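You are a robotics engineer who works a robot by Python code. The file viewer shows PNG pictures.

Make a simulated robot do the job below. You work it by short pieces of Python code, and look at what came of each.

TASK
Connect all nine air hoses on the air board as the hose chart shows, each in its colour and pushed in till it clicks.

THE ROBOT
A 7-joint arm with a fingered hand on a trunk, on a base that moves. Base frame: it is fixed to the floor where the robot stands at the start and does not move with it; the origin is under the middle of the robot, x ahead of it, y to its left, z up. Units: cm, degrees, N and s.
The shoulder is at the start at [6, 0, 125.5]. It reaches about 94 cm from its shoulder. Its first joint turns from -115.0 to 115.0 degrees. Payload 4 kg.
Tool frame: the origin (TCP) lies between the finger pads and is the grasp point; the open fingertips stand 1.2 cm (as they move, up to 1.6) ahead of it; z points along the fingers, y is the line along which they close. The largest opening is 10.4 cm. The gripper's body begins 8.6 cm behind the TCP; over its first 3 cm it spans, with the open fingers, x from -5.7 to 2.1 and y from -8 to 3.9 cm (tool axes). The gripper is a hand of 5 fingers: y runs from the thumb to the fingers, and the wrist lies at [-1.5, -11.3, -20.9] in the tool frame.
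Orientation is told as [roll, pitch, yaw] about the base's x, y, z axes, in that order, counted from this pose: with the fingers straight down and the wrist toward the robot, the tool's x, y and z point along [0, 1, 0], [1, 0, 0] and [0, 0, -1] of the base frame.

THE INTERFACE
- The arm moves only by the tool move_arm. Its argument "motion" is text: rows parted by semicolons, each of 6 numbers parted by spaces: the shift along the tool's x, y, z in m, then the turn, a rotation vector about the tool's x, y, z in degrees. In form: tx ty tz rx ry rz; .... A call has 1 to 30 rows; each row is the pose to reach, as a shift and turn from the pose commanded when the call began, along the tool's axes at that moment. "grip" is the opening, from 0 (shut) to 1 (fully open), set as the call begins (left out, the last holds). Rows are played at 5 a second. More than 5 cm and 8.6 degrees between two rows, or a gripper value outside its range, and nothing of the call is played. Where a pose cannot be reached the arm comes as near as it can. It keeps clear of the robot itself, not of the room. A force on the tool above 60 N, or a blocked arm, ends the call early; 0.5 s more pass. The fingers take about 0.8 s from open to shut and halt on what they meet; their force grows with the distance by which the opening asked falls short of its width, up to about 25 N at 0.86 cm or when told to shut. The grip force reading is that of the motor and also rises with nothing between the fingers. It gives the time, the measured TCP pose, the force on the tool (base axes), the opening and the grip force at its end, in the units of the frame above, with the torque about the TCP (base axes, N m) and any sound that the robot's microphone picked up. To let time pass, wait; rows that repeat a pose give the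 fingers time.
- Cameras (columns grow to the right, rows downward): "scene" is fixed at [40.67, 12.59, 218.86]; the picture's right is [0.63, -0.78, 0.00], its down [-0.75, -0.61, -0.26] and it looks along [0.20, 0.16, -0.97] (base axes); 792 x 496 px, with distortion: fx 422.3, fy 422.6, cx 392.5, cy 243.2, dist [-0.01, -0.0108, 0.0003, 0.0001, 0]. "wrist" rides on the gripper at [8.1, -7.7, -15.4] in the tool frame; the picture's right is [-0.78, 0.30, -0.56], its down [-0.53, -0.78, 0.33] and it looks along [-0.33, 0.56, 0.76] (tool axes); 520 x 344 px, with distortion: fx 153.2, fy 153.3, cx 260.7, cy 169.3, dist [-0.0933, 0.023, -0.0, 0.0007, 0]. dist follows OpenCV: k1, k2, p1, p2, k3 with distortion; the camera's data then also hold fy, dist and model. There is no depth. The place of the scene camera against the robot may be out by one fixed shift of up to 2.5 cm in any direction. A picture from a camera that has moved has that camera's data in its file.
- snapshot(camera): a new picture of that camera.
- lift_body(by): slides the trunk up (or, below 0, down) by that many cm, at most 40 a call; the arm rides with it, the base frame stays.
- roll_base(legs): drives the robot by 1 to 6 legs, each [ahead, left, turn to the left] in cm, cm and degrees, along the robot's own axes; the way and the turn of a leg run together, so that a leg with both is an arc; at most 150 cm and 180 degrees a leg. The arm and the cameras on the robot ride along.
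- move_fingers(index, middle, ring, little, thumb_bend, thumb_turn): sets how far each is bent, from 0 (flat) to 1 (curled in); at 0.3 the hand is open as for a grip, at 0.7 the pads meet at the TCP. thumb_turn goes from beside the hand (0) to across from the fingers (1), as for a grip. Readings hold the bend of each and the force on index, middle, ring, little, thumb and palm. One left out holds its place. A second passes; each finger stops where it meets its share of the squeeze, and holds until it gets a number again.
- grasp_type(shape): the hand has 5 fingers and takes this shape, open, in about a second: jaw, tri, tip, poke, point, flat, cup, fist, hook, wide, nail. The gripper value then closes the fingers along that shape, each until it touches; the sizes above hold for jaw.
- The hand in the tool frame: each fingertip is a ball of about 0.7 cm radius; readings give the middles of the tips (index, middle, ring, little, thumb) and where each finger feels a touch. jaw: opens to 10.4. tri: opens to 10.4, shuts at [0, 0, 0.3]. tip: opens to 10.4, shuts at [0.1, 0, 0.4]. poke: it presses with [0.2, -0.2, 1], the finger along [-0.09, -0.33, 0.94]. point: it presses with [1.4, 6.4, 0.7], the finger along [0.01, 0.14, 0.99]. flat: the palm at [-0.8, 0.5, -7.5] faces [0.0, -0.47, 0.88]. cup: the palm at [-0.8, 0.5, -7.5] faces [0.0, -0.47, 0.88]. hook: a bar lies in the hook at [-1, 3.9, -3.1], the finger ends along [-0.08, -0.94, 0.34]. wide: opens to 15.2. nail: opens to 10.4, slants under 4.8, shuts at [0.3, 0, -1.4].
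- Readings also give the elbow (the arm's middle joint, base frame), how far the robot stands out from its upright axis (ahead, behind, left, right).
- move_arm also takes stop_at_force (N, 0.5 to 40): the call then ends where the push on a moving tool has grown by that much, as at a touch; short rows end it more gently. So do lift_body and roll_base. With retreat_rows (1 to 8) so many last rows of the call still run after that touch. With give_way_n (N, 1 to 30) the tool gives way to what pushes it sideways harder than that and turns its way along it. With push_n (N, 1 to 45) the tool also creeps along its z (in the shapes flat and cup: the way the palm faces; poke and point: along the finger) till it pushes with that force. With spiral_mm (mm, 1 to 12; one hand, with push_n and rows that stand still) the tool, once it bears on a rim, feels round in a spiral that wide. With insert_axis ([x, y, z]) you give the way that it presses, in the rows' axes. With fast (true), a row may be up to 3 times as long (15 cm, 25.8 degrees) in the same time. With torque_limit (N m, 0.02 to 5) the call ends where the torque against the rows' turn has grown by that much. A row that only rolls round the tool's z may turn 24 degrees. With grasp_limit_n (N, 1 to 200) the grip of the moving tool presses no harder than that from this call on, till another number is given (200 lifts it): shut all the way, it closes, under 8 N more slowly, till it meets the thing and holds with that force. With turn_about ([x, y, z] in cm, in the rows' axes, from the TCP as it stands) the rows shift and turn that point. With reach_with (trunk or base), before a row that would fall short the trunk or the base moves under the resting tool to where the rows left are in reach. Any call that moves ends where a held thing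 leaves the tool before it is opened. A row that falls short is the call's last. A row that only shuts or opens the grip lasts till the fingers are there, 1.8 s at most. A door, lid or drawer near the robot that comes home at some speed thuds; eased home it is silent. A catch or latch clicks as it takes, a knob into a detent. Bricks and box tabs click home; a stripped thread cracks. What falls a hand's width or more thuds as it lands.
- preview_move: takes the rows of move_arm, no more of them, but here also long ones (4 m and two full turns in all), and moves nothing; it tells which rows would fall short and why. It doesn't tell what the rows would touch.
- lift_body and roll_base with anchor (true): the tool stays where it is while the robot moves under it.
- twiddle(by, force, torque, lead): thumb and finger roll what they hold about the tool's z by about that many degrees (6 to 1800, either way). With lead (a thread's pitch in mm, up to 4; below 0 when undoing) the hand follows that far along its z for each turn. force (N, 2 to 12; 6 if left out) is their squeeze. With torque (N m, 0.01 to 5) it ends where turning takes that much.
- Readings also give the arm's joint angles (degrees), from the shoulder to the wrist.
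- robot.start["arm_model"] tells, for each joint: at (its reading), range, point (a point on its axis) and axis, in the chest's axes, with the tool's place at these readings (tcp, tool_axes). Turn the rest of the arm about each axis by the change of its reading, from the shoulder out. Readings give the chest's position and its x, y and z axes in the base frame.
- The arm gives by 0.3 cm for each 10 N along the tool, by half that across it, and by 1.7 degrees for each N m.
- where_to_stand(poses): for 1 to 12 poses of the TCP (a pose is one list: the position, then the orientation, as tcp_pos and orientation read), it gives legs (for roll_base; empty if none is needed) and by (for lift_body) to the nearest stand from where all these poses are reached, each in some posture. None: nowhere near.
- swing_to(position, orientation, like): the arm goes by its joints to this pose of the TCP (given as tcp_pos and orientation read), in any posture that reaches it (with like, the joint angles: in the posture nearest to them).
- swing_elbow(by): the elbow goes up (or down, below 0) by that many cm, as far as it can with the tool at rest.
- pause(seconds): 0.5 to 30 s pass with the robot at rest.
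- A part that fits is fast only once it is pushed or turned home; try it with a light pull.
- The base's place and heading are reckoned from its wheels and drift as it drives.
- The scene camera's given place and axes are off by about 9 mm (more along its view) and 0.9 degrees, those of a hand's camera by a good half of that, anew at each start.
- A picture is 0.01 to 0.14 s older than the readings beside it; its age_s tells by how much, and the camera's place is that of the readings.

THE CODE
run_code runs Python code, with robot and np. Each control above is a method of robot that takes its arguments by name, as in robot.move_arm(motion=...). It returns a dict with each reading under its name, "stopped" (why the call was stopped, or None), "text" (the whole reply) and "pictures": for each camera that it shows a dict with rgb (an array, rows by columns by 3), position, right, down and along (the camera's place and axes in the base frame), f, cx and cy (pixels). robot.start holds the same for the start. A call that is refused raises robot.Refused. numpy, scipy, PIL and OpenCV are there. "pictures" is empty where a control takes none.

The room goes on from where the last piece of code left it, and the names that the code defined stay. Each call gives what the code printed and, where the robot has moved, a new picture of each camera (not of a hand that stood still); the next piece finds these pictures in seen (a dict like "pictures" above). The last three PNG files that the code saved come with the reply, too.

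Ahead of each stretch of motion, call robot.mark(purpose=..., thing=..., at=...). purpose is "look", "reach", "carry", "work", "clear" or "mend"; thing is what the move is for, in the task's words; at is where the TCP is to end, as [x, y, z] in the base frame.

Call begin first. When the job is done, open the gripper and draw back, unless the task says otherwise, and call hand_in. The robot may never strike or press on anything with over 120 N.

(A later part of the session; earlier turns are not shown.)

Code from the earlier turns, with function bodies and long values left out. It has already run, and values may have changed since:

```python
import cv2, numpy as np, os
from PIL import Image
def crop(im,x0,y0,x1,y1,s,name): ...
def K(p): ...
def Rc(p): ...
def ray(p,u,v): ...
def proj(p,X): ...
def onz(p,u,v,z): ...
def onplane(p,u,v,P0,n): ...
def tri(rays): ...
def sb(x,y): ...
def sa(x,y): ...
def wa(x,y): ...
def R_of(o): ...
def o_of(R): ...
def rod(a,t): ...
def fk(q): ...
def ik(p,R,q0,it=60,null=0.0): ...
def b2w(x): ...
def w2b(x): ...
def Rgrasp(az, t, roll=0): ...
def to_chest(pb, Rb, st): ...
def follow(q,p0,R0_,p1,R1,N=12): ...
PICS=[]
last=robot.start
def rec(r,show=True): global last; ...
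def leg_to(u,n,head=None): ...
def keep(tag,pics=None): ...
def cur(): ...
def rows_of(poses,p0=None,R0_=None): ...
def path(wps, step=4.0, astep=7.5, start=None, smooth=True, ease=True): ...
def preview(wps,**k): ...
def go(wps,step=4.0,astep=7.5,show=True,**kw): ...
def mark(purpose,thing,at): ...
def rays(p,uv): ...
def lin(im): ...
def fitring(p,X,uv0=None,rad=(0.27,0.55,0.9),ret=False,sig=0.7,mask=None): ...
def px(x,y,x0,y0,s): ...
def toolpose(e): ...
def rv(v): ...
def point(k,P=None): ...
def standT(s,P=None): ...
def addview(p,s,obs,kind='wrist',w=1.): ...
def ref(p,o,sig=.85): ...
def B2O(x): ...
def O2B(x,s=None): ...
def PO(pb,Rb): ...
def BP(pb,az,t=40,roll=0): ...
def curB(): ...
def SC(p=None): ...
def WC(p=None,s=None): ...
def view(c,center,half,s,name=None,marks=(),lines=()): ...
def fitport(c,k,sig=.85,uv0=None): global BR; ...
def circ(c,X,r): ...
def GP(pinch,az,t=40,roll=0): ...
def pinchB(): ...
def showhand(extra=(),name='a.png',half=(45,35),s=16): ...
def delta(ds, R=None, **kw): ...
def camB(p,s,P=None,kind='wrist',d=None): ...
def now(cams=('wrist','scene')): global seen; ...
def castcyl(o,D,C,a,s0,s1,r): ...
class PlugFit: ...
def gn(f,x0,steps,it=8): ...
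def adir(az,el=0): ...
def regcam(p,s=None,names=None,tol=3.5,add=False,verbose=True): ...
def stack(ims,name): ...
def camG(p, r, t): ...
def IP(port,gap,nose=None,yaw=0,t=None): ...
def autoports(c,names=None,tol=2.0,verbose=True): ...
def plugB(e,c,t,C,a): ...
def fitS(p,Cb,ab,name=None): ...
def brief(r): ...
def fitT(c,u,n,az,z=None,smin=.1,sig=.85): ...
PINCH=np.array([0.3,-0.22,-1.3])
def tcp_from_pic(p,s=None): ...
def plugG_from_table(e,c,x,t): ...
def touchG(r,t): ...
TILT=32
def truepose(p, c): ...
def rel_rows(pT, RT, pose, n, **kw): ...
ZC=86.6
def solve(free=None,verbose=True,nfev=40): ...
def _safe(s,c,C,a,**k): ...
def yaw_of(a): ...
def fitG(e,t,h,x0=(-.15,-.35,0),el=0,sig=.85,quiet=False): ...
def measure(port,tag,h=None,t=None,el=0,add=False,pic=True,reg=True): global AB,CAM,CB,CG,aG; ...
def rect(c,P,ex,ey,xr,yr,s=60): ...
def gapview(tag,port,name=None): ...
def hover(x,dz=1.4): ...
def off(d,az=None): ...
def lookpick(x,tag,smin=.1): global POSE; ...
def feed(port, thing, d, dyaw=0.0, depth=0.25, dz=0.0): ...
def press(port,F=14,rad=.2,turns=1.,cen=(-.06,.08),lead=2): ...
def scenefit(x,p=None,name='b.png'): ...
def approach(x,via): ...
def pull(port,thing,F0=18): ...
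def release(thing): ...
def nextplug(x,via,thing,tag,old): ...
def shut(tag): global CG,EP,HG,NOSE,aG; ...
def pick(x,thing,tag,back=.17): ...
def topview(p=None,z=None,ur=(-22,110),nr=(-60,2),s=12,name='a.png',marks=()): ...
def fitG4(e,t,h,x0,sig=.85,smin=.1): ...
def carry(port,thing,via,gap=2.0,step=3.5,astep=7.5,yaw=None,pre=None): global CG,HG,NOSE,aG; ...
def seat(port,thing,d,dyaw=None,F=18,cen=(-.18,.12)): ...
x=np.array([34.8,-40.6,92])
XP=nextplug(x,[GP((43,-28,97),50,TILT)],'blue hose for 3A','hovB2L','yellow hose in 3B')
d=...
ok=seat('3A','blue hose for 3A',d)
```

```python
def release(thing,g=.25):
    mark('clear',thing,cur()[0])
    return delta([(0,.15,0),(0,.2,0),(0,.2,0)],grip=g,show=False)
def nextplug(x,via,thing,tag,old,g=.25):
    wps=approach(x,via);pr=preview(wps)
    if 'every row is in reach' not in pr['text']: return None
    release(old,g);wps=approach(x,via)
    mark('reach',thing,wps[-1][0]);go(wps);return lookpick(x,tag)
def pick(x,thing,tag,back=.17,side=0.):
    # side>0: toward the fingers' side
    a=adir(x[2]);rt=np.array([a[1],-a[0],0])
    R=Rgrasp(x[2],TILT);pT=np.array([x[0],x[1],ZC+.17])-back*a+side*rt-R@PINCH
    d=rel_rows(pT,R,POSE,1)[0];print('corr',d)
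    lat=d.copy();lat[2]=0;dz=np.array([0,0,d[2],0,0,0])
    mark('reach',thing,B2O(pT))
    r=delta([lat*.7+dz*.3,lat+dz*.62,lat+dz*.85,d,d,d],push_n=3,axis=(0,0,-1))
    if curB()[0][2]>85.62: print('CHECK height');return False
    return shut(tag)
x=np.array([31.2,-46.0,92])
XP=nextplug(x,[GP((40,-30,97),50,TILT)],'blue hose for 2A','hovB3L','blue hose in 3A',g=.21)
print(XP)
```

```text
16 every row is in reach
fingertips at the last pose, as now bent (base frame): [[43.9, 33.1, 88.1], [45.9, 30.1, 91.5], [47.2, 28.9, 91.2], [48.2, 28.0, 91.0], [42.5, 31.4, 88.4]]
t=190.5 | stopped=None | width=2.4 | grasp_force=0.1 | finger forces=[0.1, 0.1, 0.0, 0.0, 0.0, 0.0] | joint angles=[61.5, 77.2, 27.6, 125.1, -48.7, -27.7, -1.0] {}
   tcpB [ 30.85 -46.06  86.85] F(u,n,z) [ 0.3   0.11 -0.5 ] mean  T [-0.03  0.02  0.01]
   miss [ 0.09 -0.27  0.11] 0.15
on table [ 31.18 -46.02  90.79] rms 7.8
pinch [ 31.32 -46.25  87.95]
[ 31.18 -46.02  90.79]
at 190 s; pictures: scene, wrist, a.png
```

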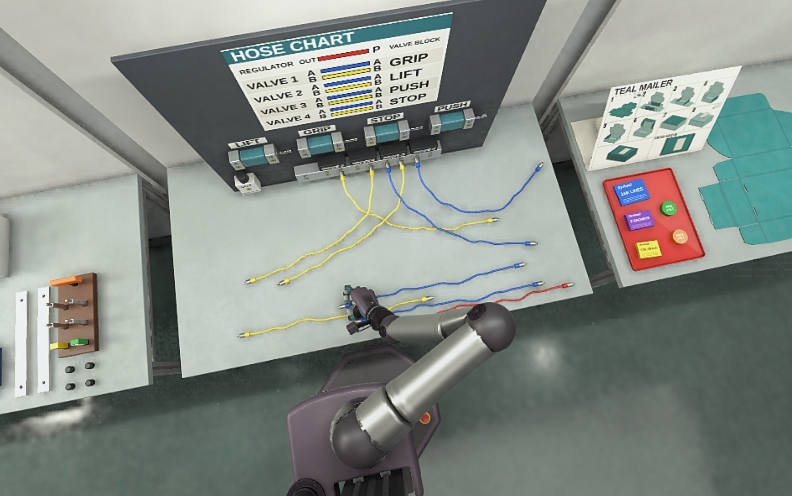

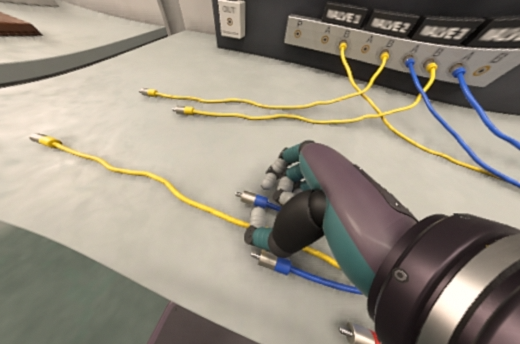

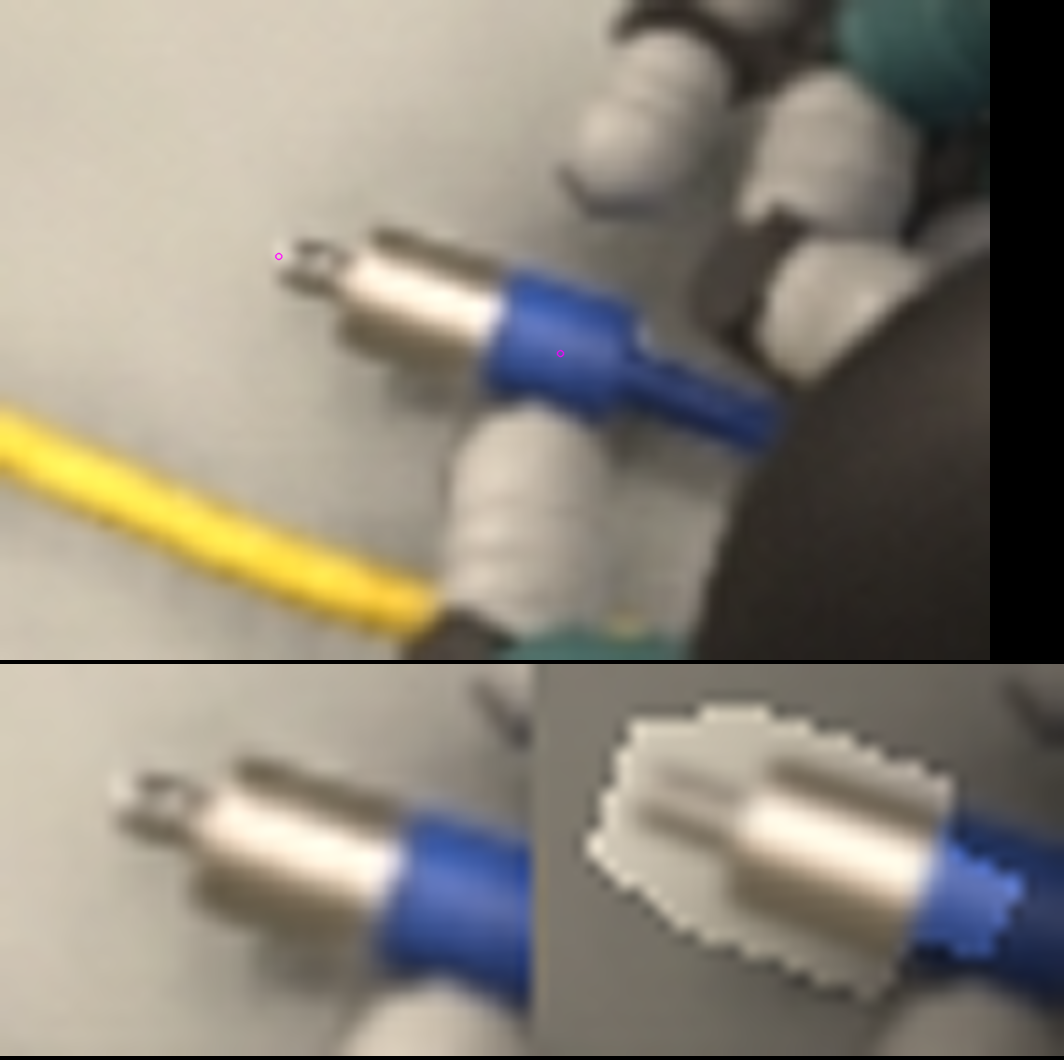

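```python
print(last['fingertips'],last['width'])
c=regcam(seen['wrist'],tol=5,verbose=False)
im=rect(c,np.array([0,0,86.25]),np.array([1.,0,0]),np.array([0,1.,0]),(22,42),(-56,-40),50).copy()
for u in range(22,42,2):
    for n in range(-56,-39,2): cv2.drawMarker(im,(int((u-22)*50),int((-40-n)*50)),(255,0,255),cv2.MARKER_CROSS,7,1)
for n in range(-56,-39,2): cv2.putText(im,str(n),(0,int((-40-n)*50)+4),0,.45,(255,0,255),1)
for u in range(22,42,2): cv2.putText(im,str(u),(int((u-22)*50),12),0,.45,(255,0,255),1)
Image.fromarray(im).save('a.png')
```

```text
[[0.15, 1.81, -1.36], [-0.94, -0.4, -4.76], [-2.47, -0.72, -5.64], [-3.51, -0.82, -6.14], [0.2, -1.89, -1.38]] 2.4
at 190 s; pictures: a.png
```

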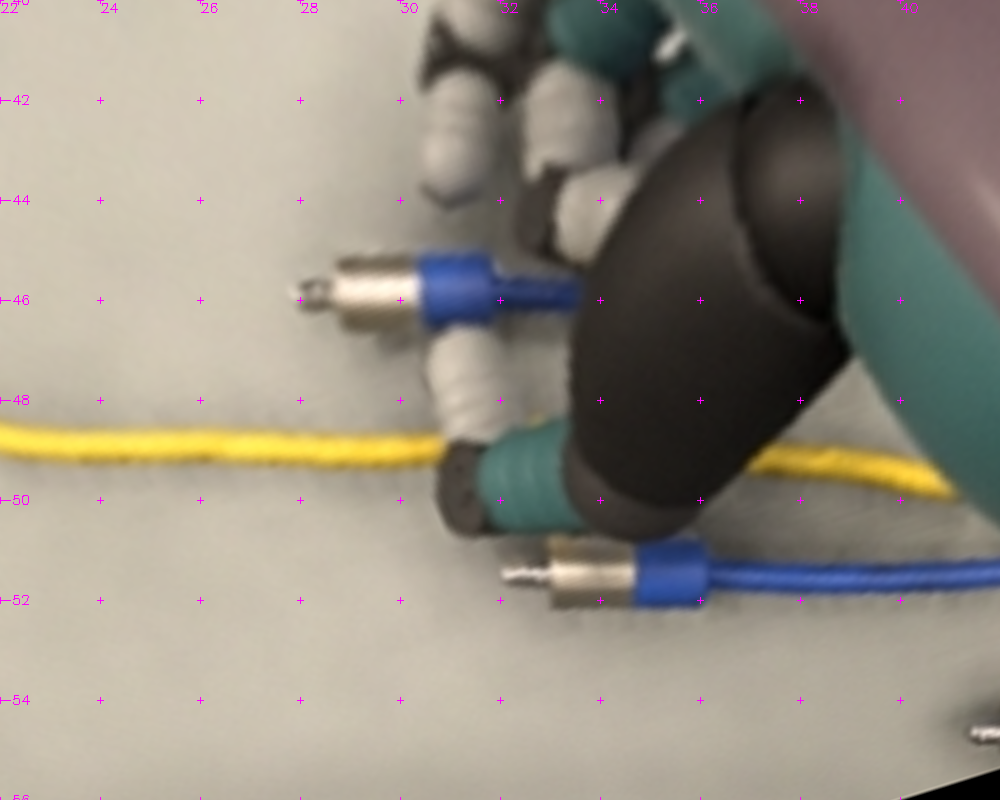

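```python
if pick(XP,'blue hose for 2A','gripB3L',side=.25):
    d=carry('2A','blue hose for 2A',[BP((36,-28,94.5),45,TILT),BP((41.5,-17.5,94.2),8,TILT)])
    print(d)
```

```text
corr [ 0.03  0.5  -1.18  0.    0.14 -1.38]
t=192.1 | stopped=None | width=2.27 | grasp_force=0.0 | finger forces=[0.1, 0.0, 0.0, 0.0, 0.0, 0.1] | joint angles=[60.2, 79.0, 26.7, 123.6, -46.8, -29.3, -1.4] {}
   tcpB [ 30.92 -45.48  85.63] F(u,n,z) [ 1.03 -0.32  4.2 ] mean [ 0.54 -0.71  4.35] T [-0.12 -0.03  0.03]
CHECK height
at 192 s; pictures: scene, wrist
```

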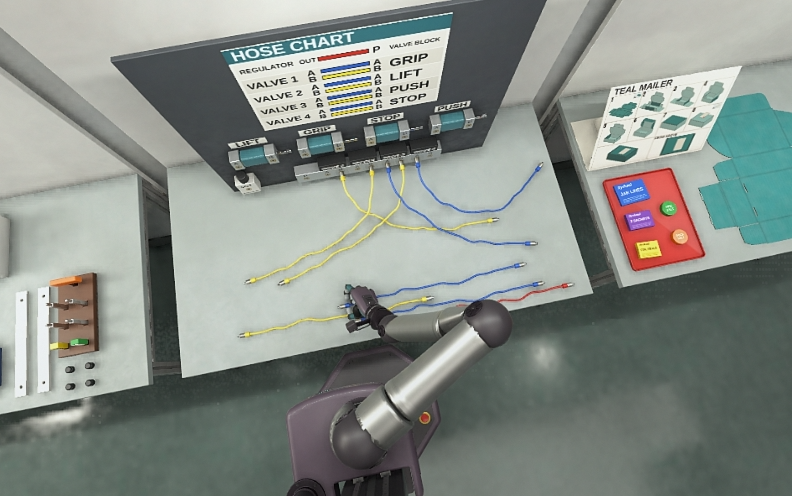

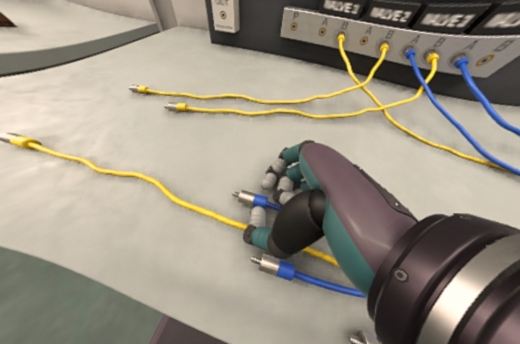

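```python
mark('reach','blue hose for 2A',cur()[0])
r=delta([(0,.1,0),(0,.15,0),(0,.15,0),(0,.15,0)],push_n=3,axis=(0,0,-1),grip=.155)
print(r['fingertips'][0],r['fingertips'][4])
if curB()[0][2]<85.58:
    if shut('gripB3L'):
        d=carry('2A','blue hose for 2A',[BP((36,-28,94.5),45,TILT),BP((41.5,-17.5,94.2),8,TILT)])
        print(d)
```

```text
t=193.4 | stopped=None | width=1.68 | grasp_force=0.1 | finger forces=[0.0, 0.0, 0.0, 0.1, 0.2, 0.0] | joint angles=[60.0, 79.0, 26.9, 123.3, -46.7, -29.2, -1.3] {}
   tcpB [ 30.89 -45.23  85.55] F(u,n,z) [0.37 1.45 4.  ] mean [-0.16 -0.25  2.71] T [-0.12 -0.06 -0.02]
[0.29, 1.67, -1.34] [0.35, -1.51, -1.51]
t=195.2 | stopped=None | width=0.77 | grasp_force=7.2 | finger forces=[6.3, 0.1, 0.0, 0.1, 6.1, 0.1] | joint angles=[60.0, 79.0, 26.8, 123.4, -46.7, -29.3, -1.4] {'touch': [[0.39, 0.54, -1.31], None, None, None, [0.27, -0.73, -1.45]]}
   tcpB [ 30.8  -45.3   85.58] F(u,n,z) [-1.03 -0.32  2.3 ] mean [-0.58 -0.89  1.39] T [-0.04 -0.02 -0.07]
touchG [-0.09 -0.45  1.35] [0.4, 0.99, -1.4] [0.49, -1.28, -1.51]
h 1.0199999999999818 1.1675898649464036
in hand C [-0.21 -0.26  1.17] yaw -0.3 nose [-0.19  2.97  1.17] rms 9.2
15 every row is in reach
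fingertips at the last pose, as now bent (base frame): [[75.7, 52.7, 93.9], [72.5, 50.9, 97.0], [71.2, 49.8, 96.8], [70.4, 48.8, 96.5], [73.8, 54.0, 94.1]]
t=198.7 | stopped=None | width=0.58 | grasp_force=25.0 | finger forces=[21.9, 0.0, 0.0, 0.0, 21.4, 0.1] | joint angles=[16.7, 76.4, 31.6, 67.8, 75.6, -55.7, -14.6] {'touch': [[0.32, 0.59, -1.06], None, None, None, [0.42, -0.78, -1.12]]}
   tcpB [42.4  -9.72 92.7 ] F(u,n,z) [-0.47 -0.38 -1.2 ] mean  T [0.02 0.   0.05]
   miss [-0.19 -0.15 -0.01] 0.26
touchG [-0.1  -0.26  1.12]
1A [ 1.03 -0.86] 5.2 ok; 2A [ 0.41 -0.46] 5.2 ok; 4B [-0.63 -0.03] 4.8 REJ; 
   reg d [-0.06  0.02  0.02  0.02  0.08 -0.08] rms 0.03 2
in hand C [-0.18 -0.29  1.14] yaw -2.3 nose [-0.05  2.93  1.14] rms 10.9
nose [42.27 -6.71 93.72] yaw -2.1 pitch -0.1 port-nose [0.14 2.11 0.17]
[0.14 2.11 0.17]
at 199 s; pictures: scene, wrist, b.png, a.png
```

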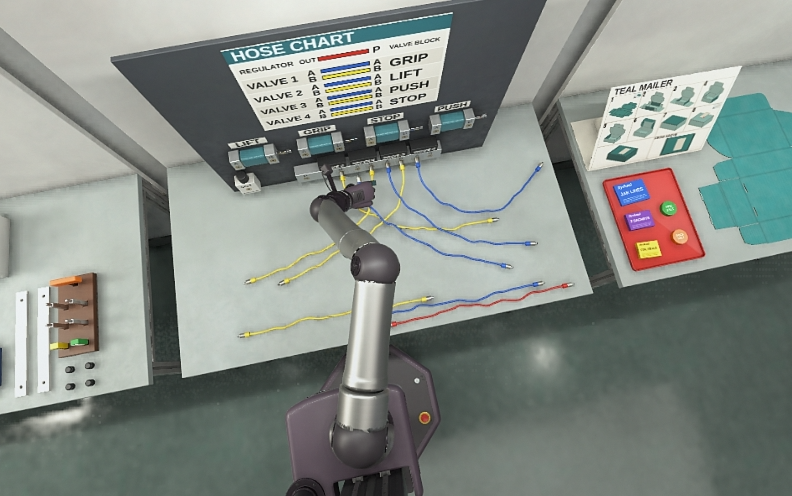

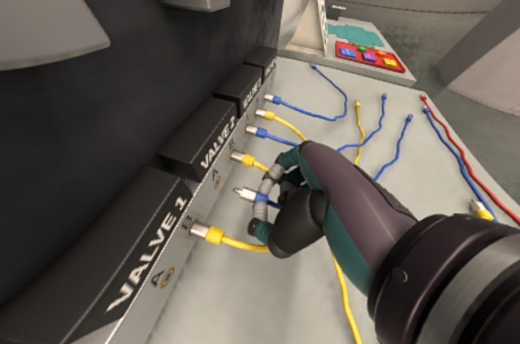

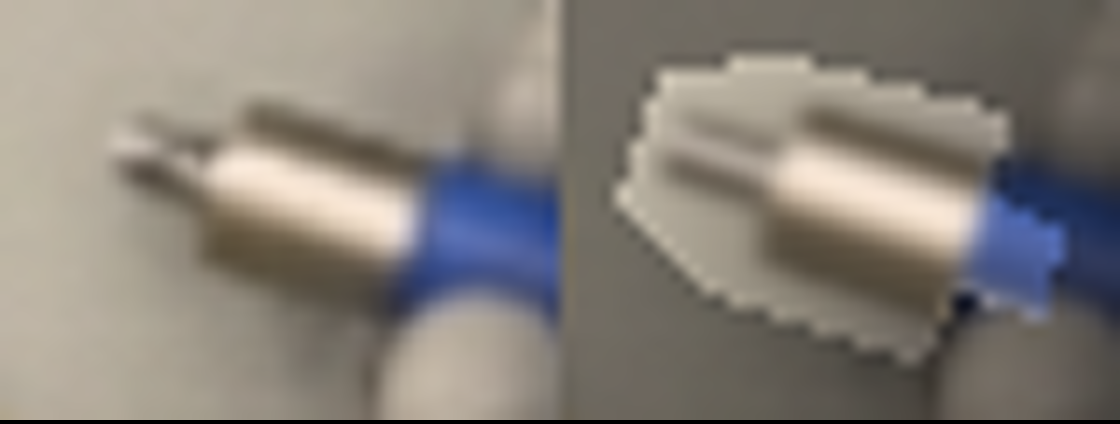

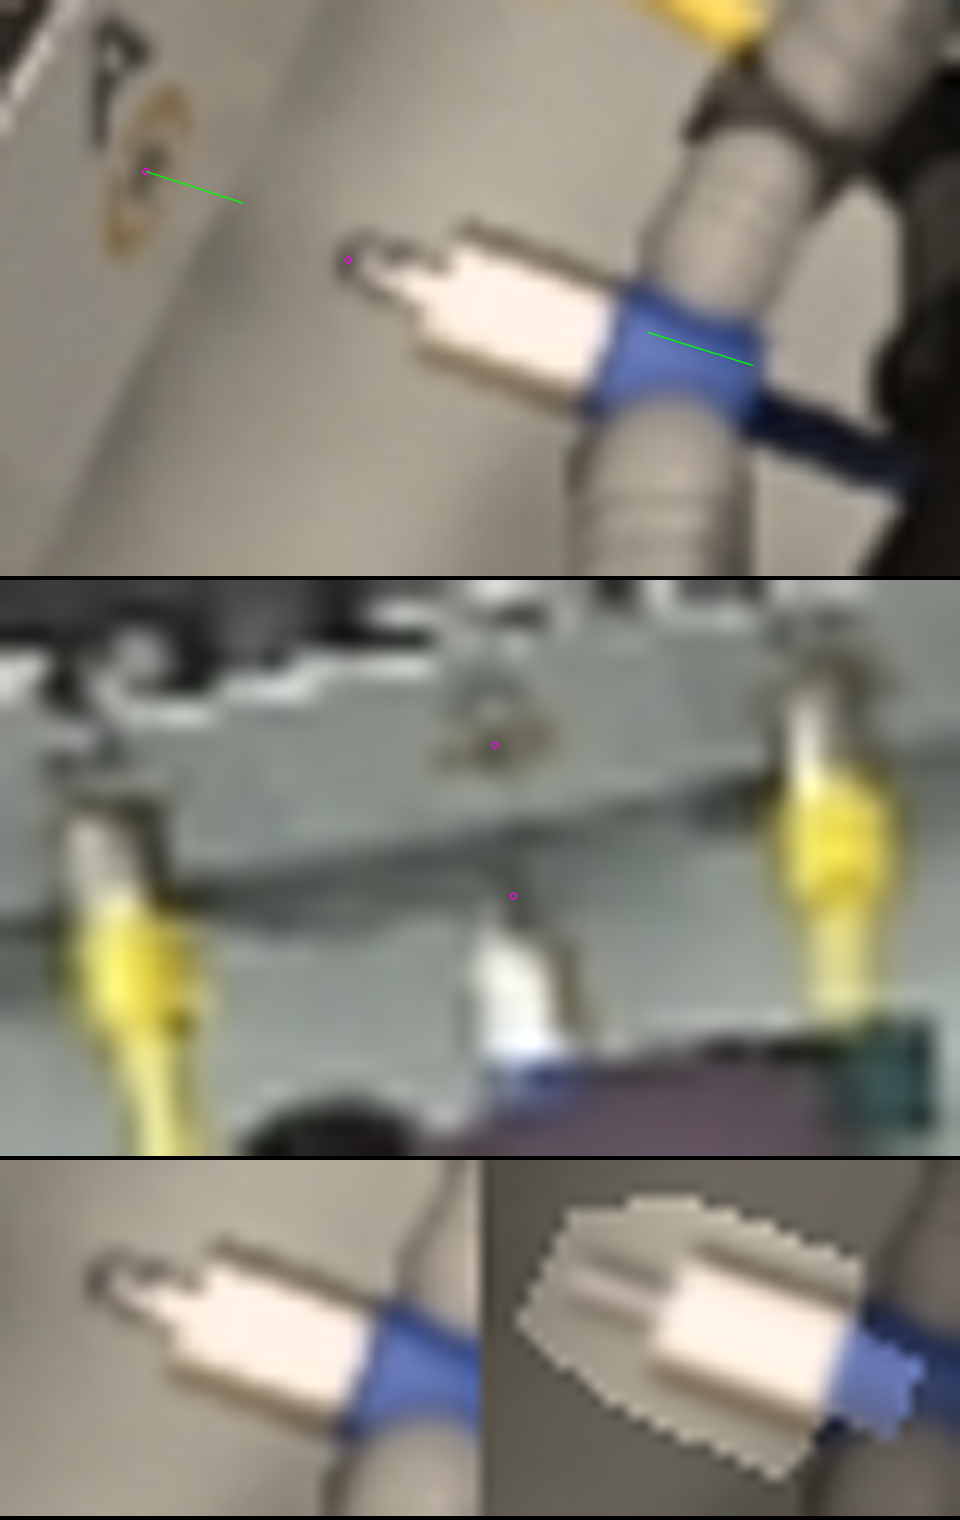

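```python
ok=seat('2A','blue hose for 2A',d,cen=(-.18,.08));print(ok)
topview(name='b.png');
```

```text
t=200.8 | stopped=None | width=0.58 | grasp_force=25.1 | finger forces=[22.4, 0.1, 0.0, 0.1, 21.9, 0.0] | joint angles=[16.0, 78.5, 31.9, 62.2, 76.3, -54.0, -19.2] {'touch': [[0.28, 0.6, -1.18], None, None, None, [0.38, -0.78, -1.07]]}
   tcpB [42.67 -7.41 92.67] F(u,n,z) [ 0.19 -5.5   0.2 ] mean  T [0.06 0.   0.05]
t=203.5 | stopped=None | width=0.58 | grasp_force=25.3 | finger forces=[25.4, 0.0, 0.1, 0.0, 23.0, 0.0] | joint angles=[15.4, 79.5, 32.1, 59.9, 77.0, -54.1, -20.7] {'touch': [[0.16, 0.62, -1.2], None, None, None, [0.25, -0.68, -1.11]]}
   tcpB [42.6  -6.8  92.55] F(u,n,z) [ -0.   -13.23  -2.8 ] mean  T [ 0.17 -0.02  0.01]
[0.43, 1.09, -1.4] [-0.09, -1.27, -1.46]
NO SNAP
False
at 204 s; pictures: scene, wrist, a.png, b.png
```

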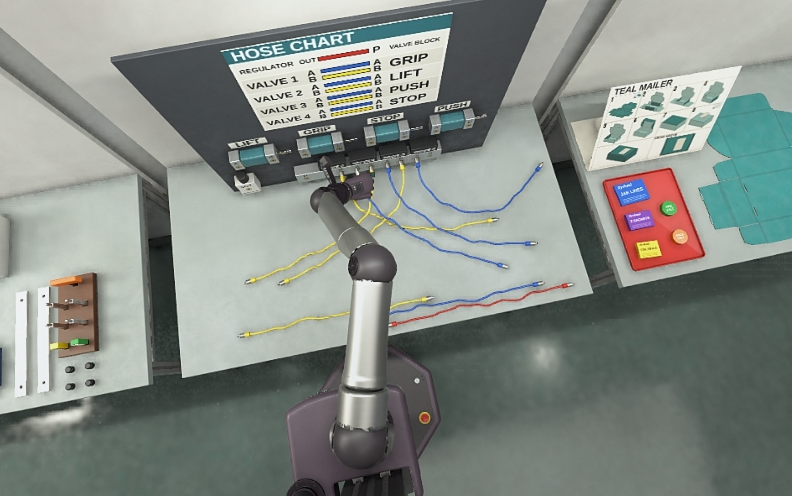

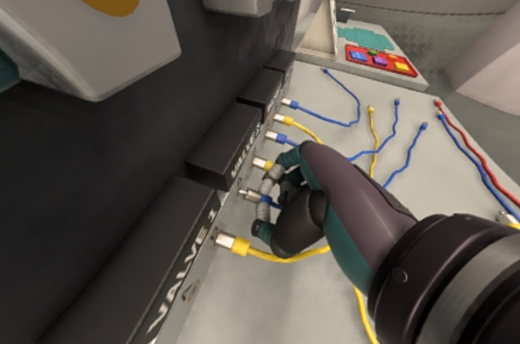

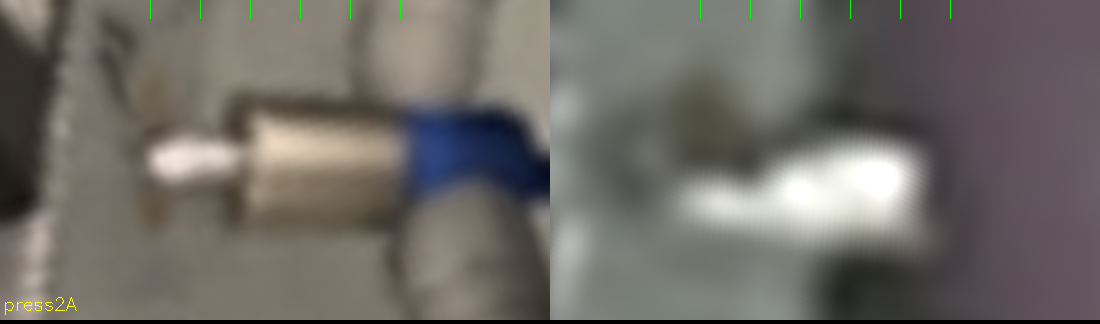

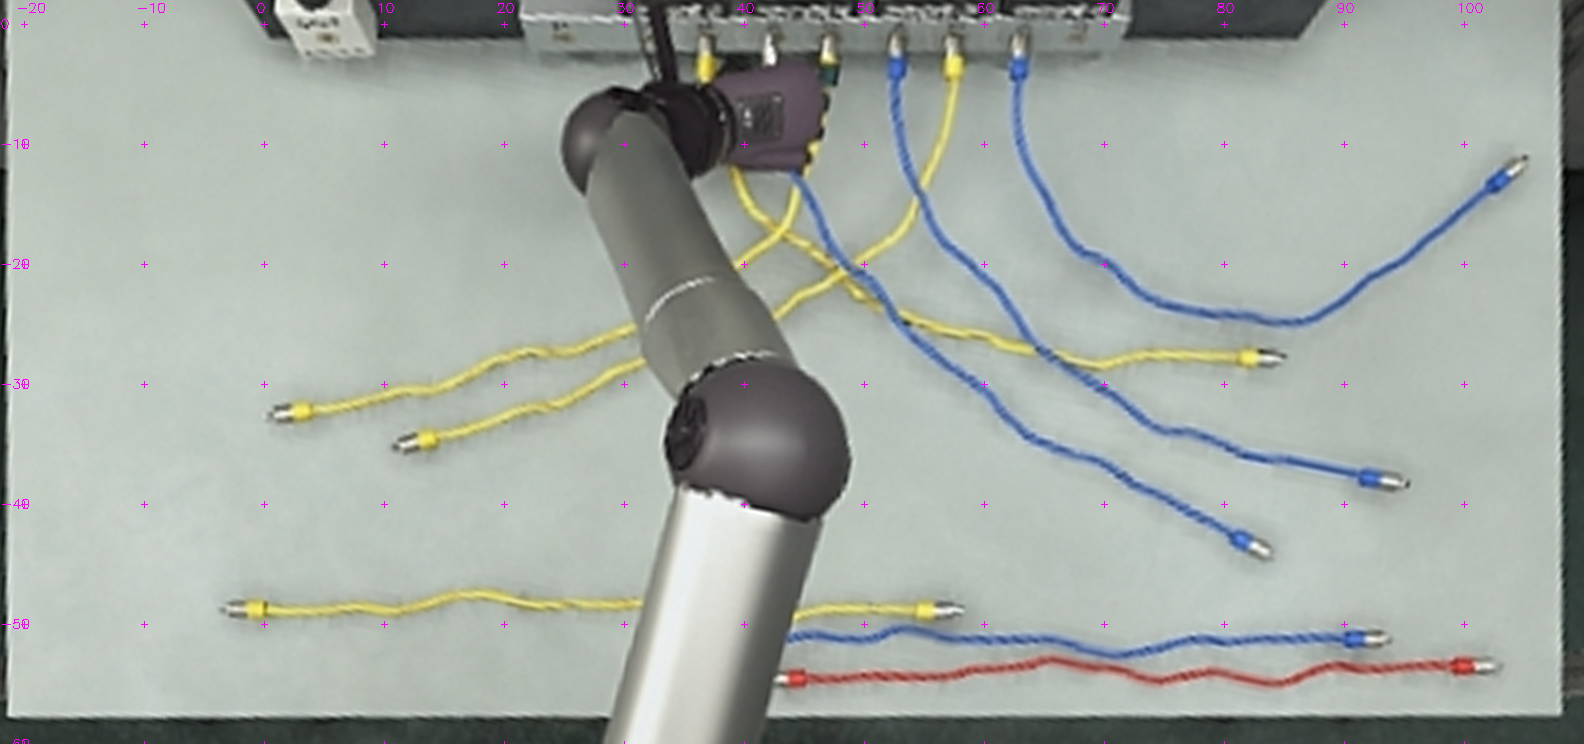

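```python
P=point('2A');c=regcam(seen['wrist'],tol=5)
v1=view(c,(255,197),(36,22),14,None,marks=list(proj(c,[P])),lines=[proj(c,[P-[0,4,0],P-[0,6,0]])])
cs=SC();v2=view(cs,proj(cs,P)[0]+[0,6],(18,11),28,None,marks=list(proj(cs,[P])),lines=[proj(cs,[P-[0,4,0],P-[0,6,0]])])
e=[x for x in PICS if x['tag']=='press3A'][-1];c2=WC(e['pics']['wrist'])
v3=view(c2,(255,197),(36,22),14,None,marks=list(proj(c2,[point('3A')])))
stack([v1,v2,v3],'a.png')
print(curB())
```

```text
1A [ 1.44 -0.97] 5.0 ok; 2A [ 2.05 -3.87] 20.2 REJ; 4B [ 0.48 -1.42] 28.7 REJ; 
   reg d [-0.08  0.06  0.03  0.04  0.05  0.  ] rms 0.01 1
(array([42.6 , -6.8 , 92.55]), array([[-0.03,  1.  , -0.02],
       [ 0.85,  0.03,  0.53],
       [ 0.53, -0.  , -0.85]]))
at 204 s; pictures: a.png
```

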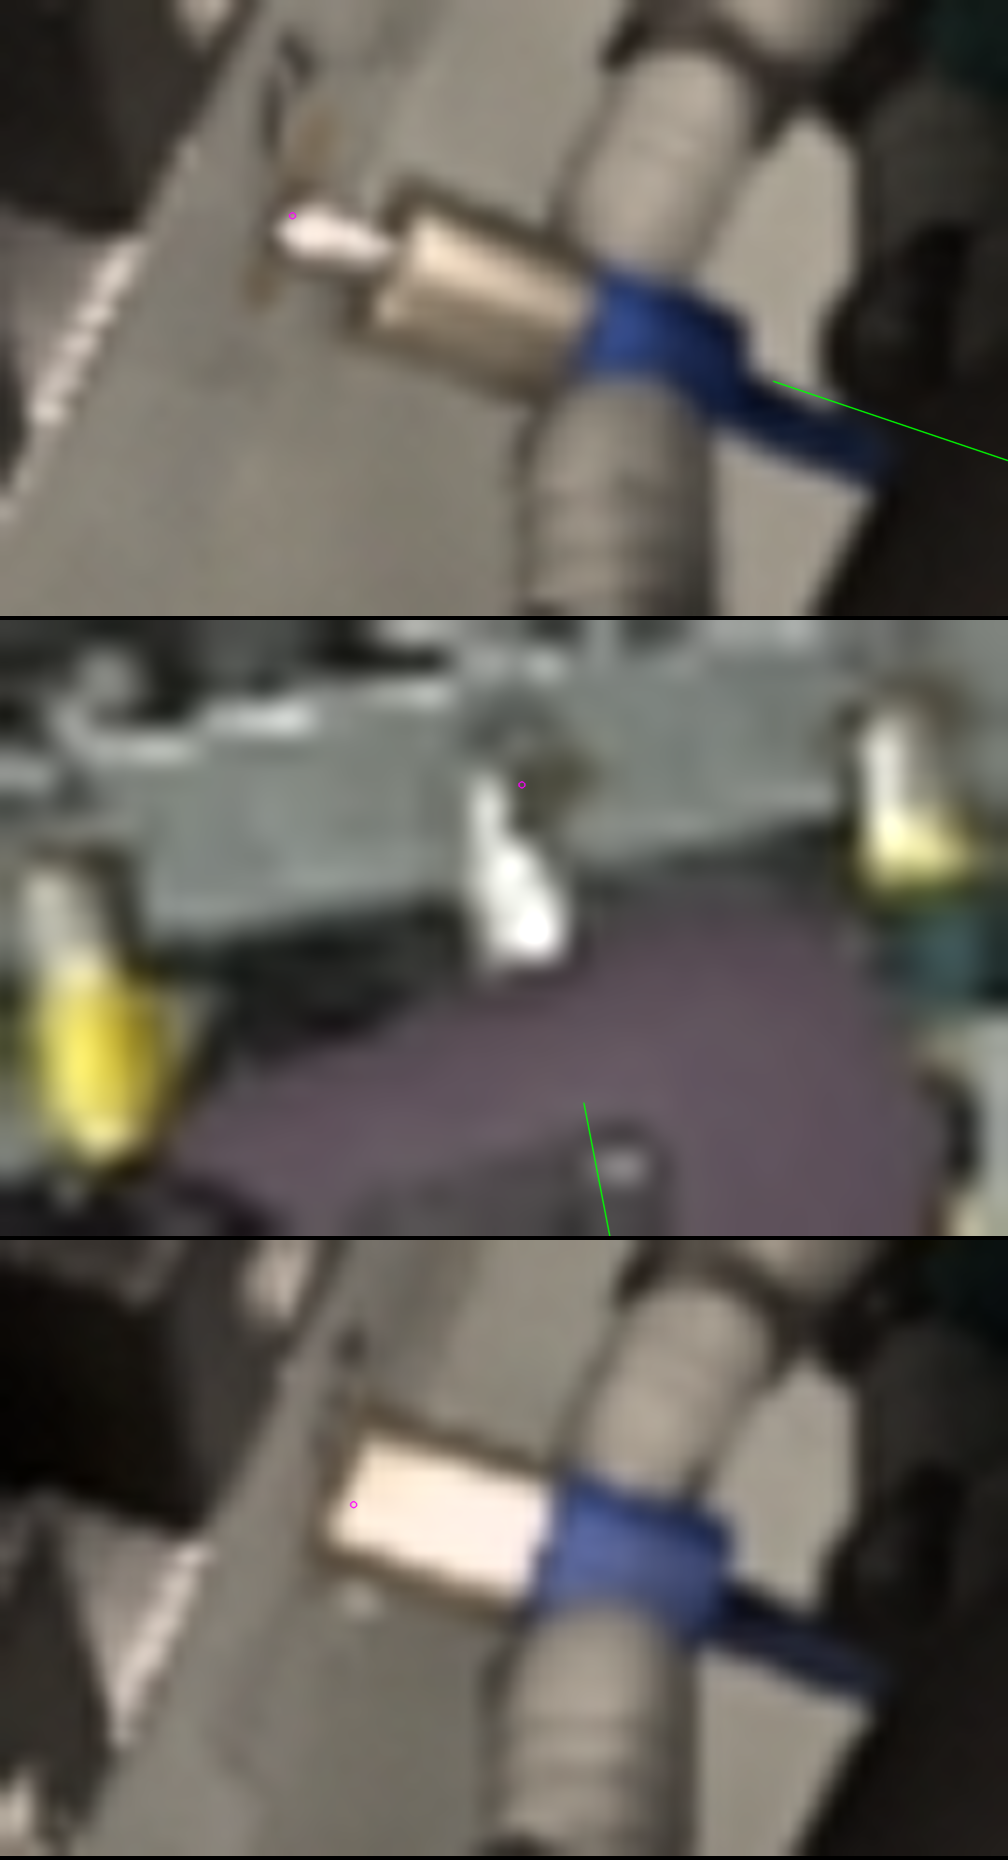

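```python
mark('mend','blue hose for 2A',cur()[0])
r=delta([(0,-.5,0),(0,-1.0,-.05),(0,-1.3,-.1),(0,-1.3,-.1)])
print(touchG(r,TILT),r['fingertips'][0],r['fingertips'][4])
now();e=keep('back2A')
for h in (1.0,1.1):
    for el in (0,15): print(h,el,fitG4(e,TILT,h,(-.18,-.2,0,el)))
e0=[x for x in PICS if x['tag']=='pre2A'][-1];print('before',fitG4(e0,TILT,1.14,(-.18,-.29,-2,0)))
P=point('2A');c=regcam(seen['wrist'],tol=5)
v1=view(c,(255,197),(36,22),14,None,marks=list(proj(c,[P])),lines=[proj(c,[P-[0,5,0],P-[0,6,0]])])
cs=SC();v2=view(cs,proj(cs,P)[0]+[0,6],(18,11),28,None,marks=list(proj(cs,[P])),lines=[proj(cs,[P-[0,4,0],P-[0,6,0]])])
v3=view(WC(e0['pics']['wrist']),(255,197),(36,22),14,None)
stack([v1,v2,v3],'a.png')
```

```text
t=204.9 | stopped=None | width=0.55 | grasp_force=24.9 | finger forces=[22.9, 0.1, 0.1, 0.0, 22.1, 0.1] | joint angles=[15.9, 78.1, 31.8, 63.0, 76.1, -54.2, -18.6] {'touch': [[0.27, 0.47, -1.16], None, None, None, [0.17, -0.69, -1.08]]}
   tcpB [42.59 -7.43 92.79] F(u,n,z) [-0.89 -0.33 -0.1 ] mean  T [ 0.02 -0.05  0.01]
[-0.11 -0.41  1.07] [0.38, 0.92, -1.41] [0.2, -1.2, -1.51]
1.0 0 (array([-0.23, -0.08,  2.11, 13.05]), array([0.02, 0.01, 0.43, 0.47]), np.float64(21.976705306735486))
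1.0 15 (array([ -0.36,  -0.57, -13.01,  -2.97]), array([0.01, 0.01, 0.41, 0.54]), np.float64(16.76114834264123))
1.1 0 (array([-0.05,  0.21, 11.69, 22.45]), array([0.01, 0.02, 0.67, 1.06]), np.float64(20.826236456326416))
1.1 15 (array([ -0.39,  -0.59, -13.44,  -4.54]), array([0.01, 0.01, 0.43, 0.55]), np.float64(16.846747071852832))
before (array([-0.17, -0.31, -2.88, -1.97]), array([0.01, 0.  , 0.25, 0.44]), np.float64(10.99275003686721))
1A [1.17 0.07] 5.7 ok; 2A [ 0.43 -0.01] 8.5 ok; 4B [-1.16 -0.16] 7.0 REJ; 
   reg d [-0.02  0.06  0.02  0.04  0.06 -0.19] rms 0.05 2
at 205 s; pictures: scene, wrist, a.png
```

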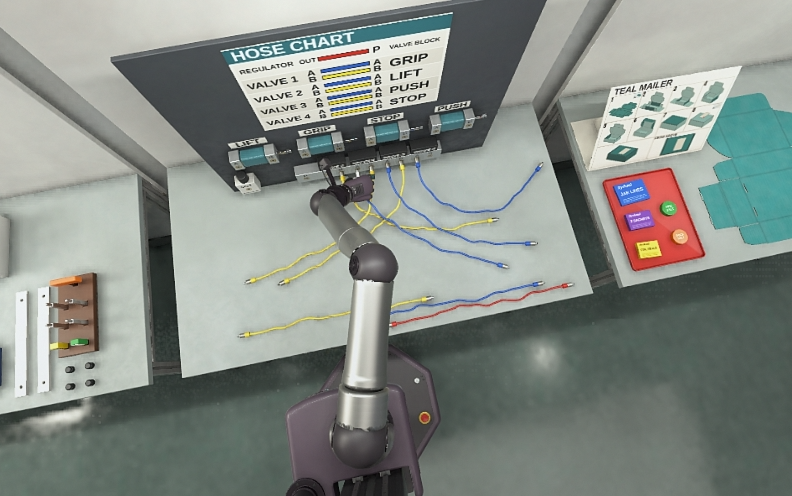

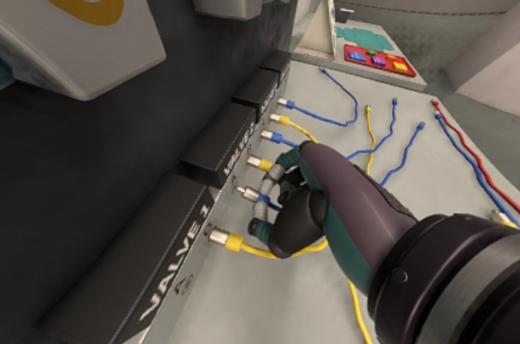

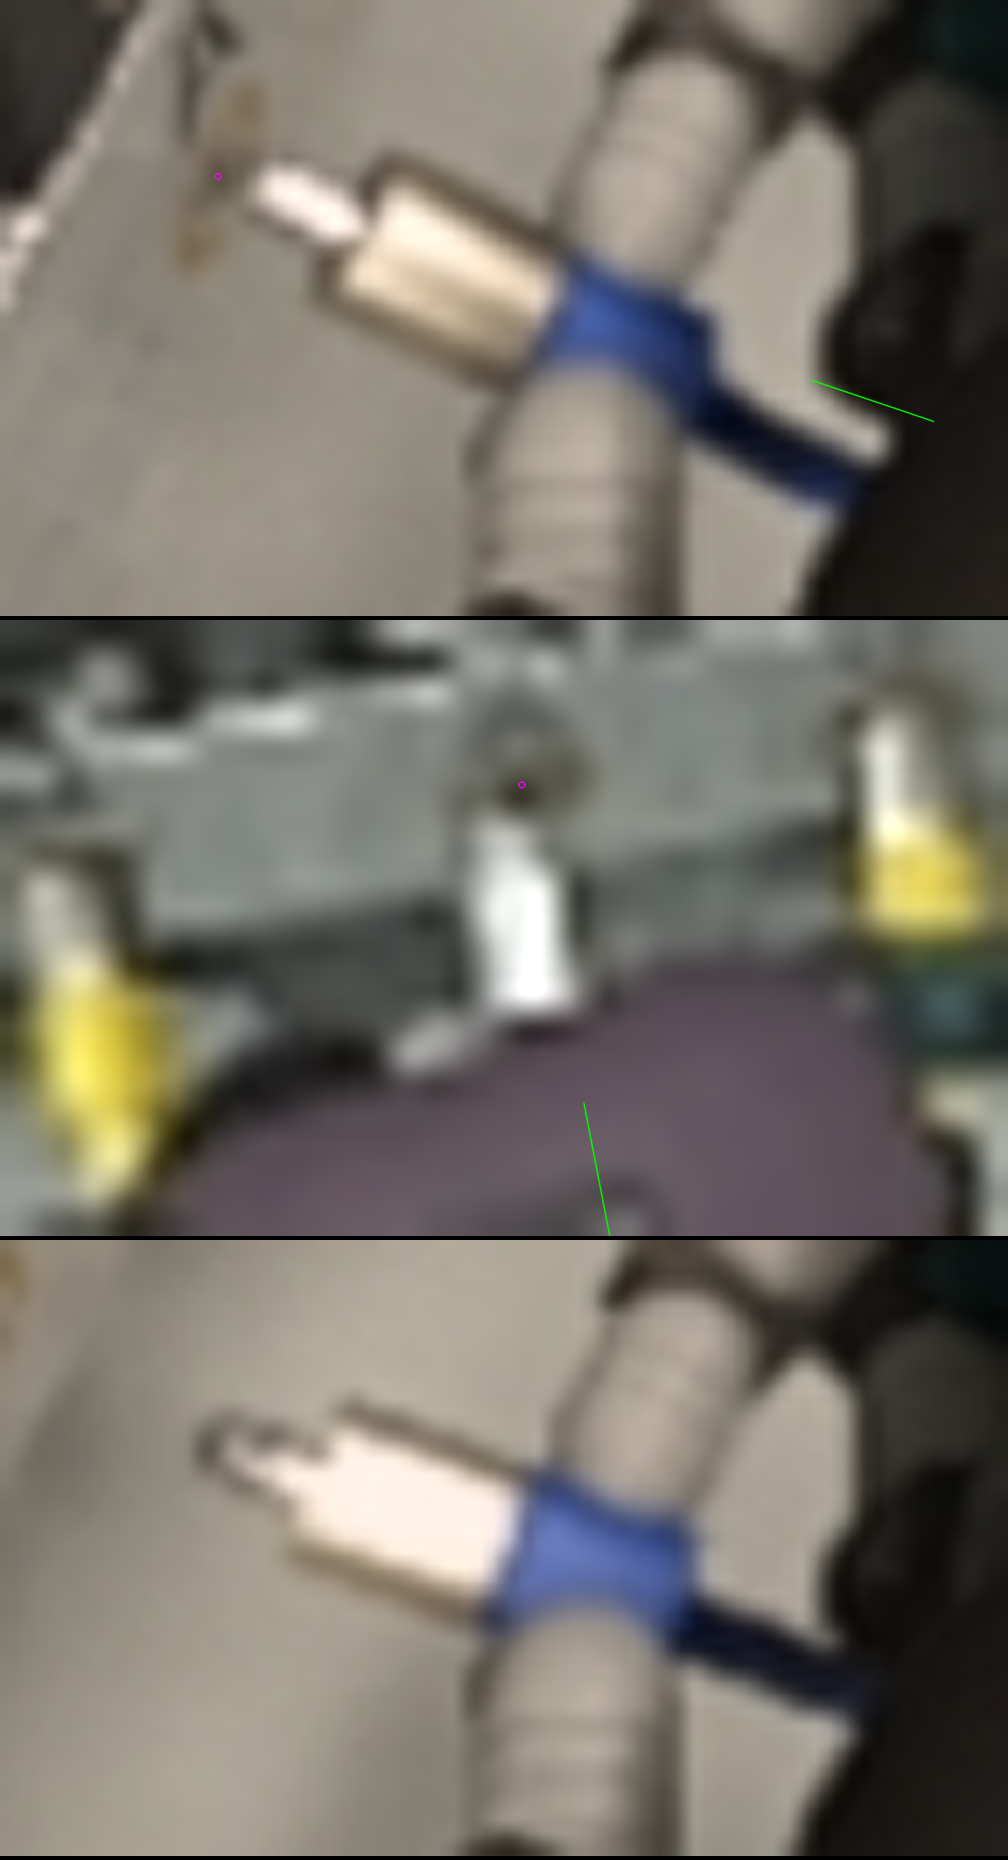

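```python
wps=[off((0,-4,1.2)),GP((35,-16,95.5),18,TILT),GP((27.5,-15,91),36,TILT),GP((27,-14.5,87.15),38,TILT)]
pr=preview(wps,step=3.5)
if 'every row is in reach' in pr['text']:
    mark('mend','blue hose for 2A',wps[-1][0]);go(wps,step=3.5)
    r=delta([(0,0,-.2),(0,0,-.35),(0,0,-.4),(0,0,-.4),(0,0,-.4)],push_n=3,axis=(0,0,-1),grip=.175)
    print(r['fingertips'][0],r['fingertips'][4])
    now();e=keep('level2A');c=WC();pb=pinchB()
    stack([view(c,(255,197),(45,28),11,None)],'a.png')
```

```text
8 every row is in reach
fingertips at the last pose, as now bent (base frame): [[60.9, 59.4, 87.3], [59.7, 56.0, 90.5], [59.5, 54.2, 90.2], [59.3, 53.0, 89.9], [58.8, 59.2, 87.3]]
t=207.0 | stopped=None | width=0.48 | grasp_force=24.8 | finger forces=[23.6, 0.0, 0.1, 0.0, 22.3, 0.0] | joint angles=[12.7, 78.9, 29.2, 82.6, 42.0, -41.6, -3.7] {'touch': [[0.34, 0.52, -1.12], None, None, None, [0.33, -0.69, -1.24]]}
   tcpB [ 26.85 -14.21  85.97] F(u,n,z) [1.01 0.18 0.5 ] mean  T [-0.08 -0.06  0.02]
   miss [-0.05 -0.19  0.08] 0.47
t=208.7 | stopped=None | width=1.9 | grasp_force=0.1 | finger forces=[0.0, 0.1, 0.0, 0.0, 0.1, 0.0] | joint angles=[12.4, 79.6, 29.0, 82.0, 42.0, -41.7, -3.6] {}
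   tcpB [ 26.78 -14.27  85.53] F(u,n,z) [-1.53 -0.33  1.9 ] mean [-0.27 -0.48  1.32] T [-0.14 -0.16 -0.05]
[0.25, 1.68, -1.46] [0.15, -1.75, -1.5]
at 209 s; pictures: scene, wrist, a.png
```

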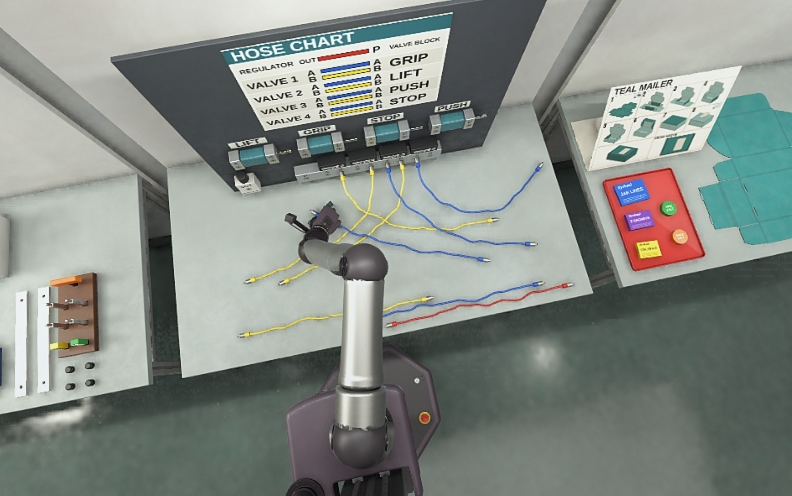

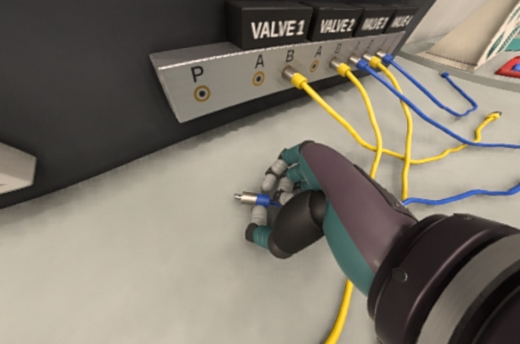

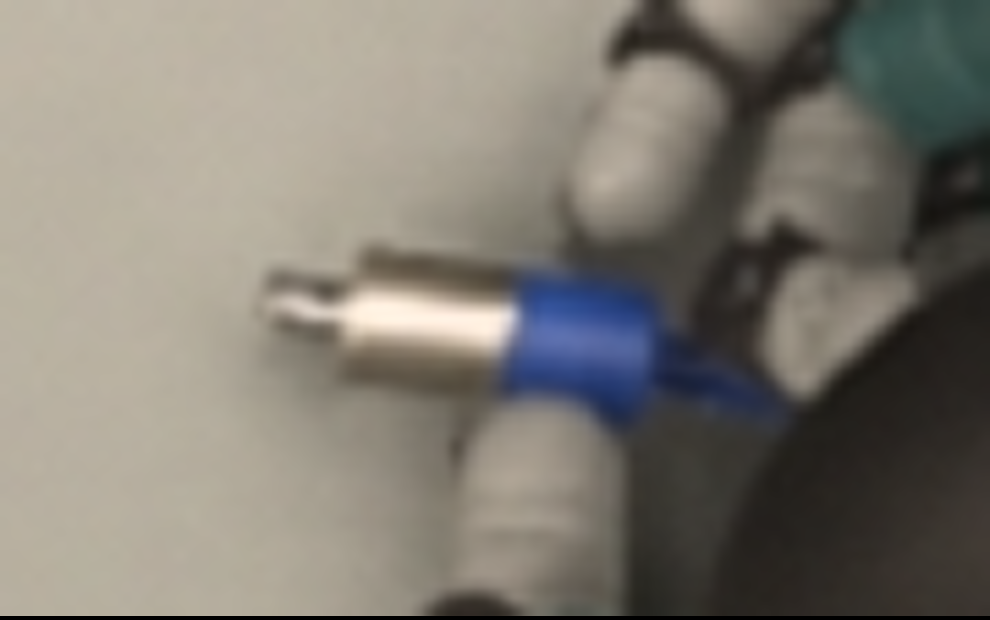

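```python
pb=pinchB();print(pb)
XP=lookpick(np.array([pb[0]+.15,pb[1]-.15,52.]),'level2Ab');print(XP)
topview(ur=(0,90),nr=(-50,0),s=16,name='b.png');
```

```text
[ 26.87 -14.73  86.8 ]
on table [ 26.72 -14.85  48.98] rms 8.6
pinch [ 26.7  -14.81  86.78]
[ 26.72 -14.85  48.98]
at 209 s; pictures: a.png, b.png
```

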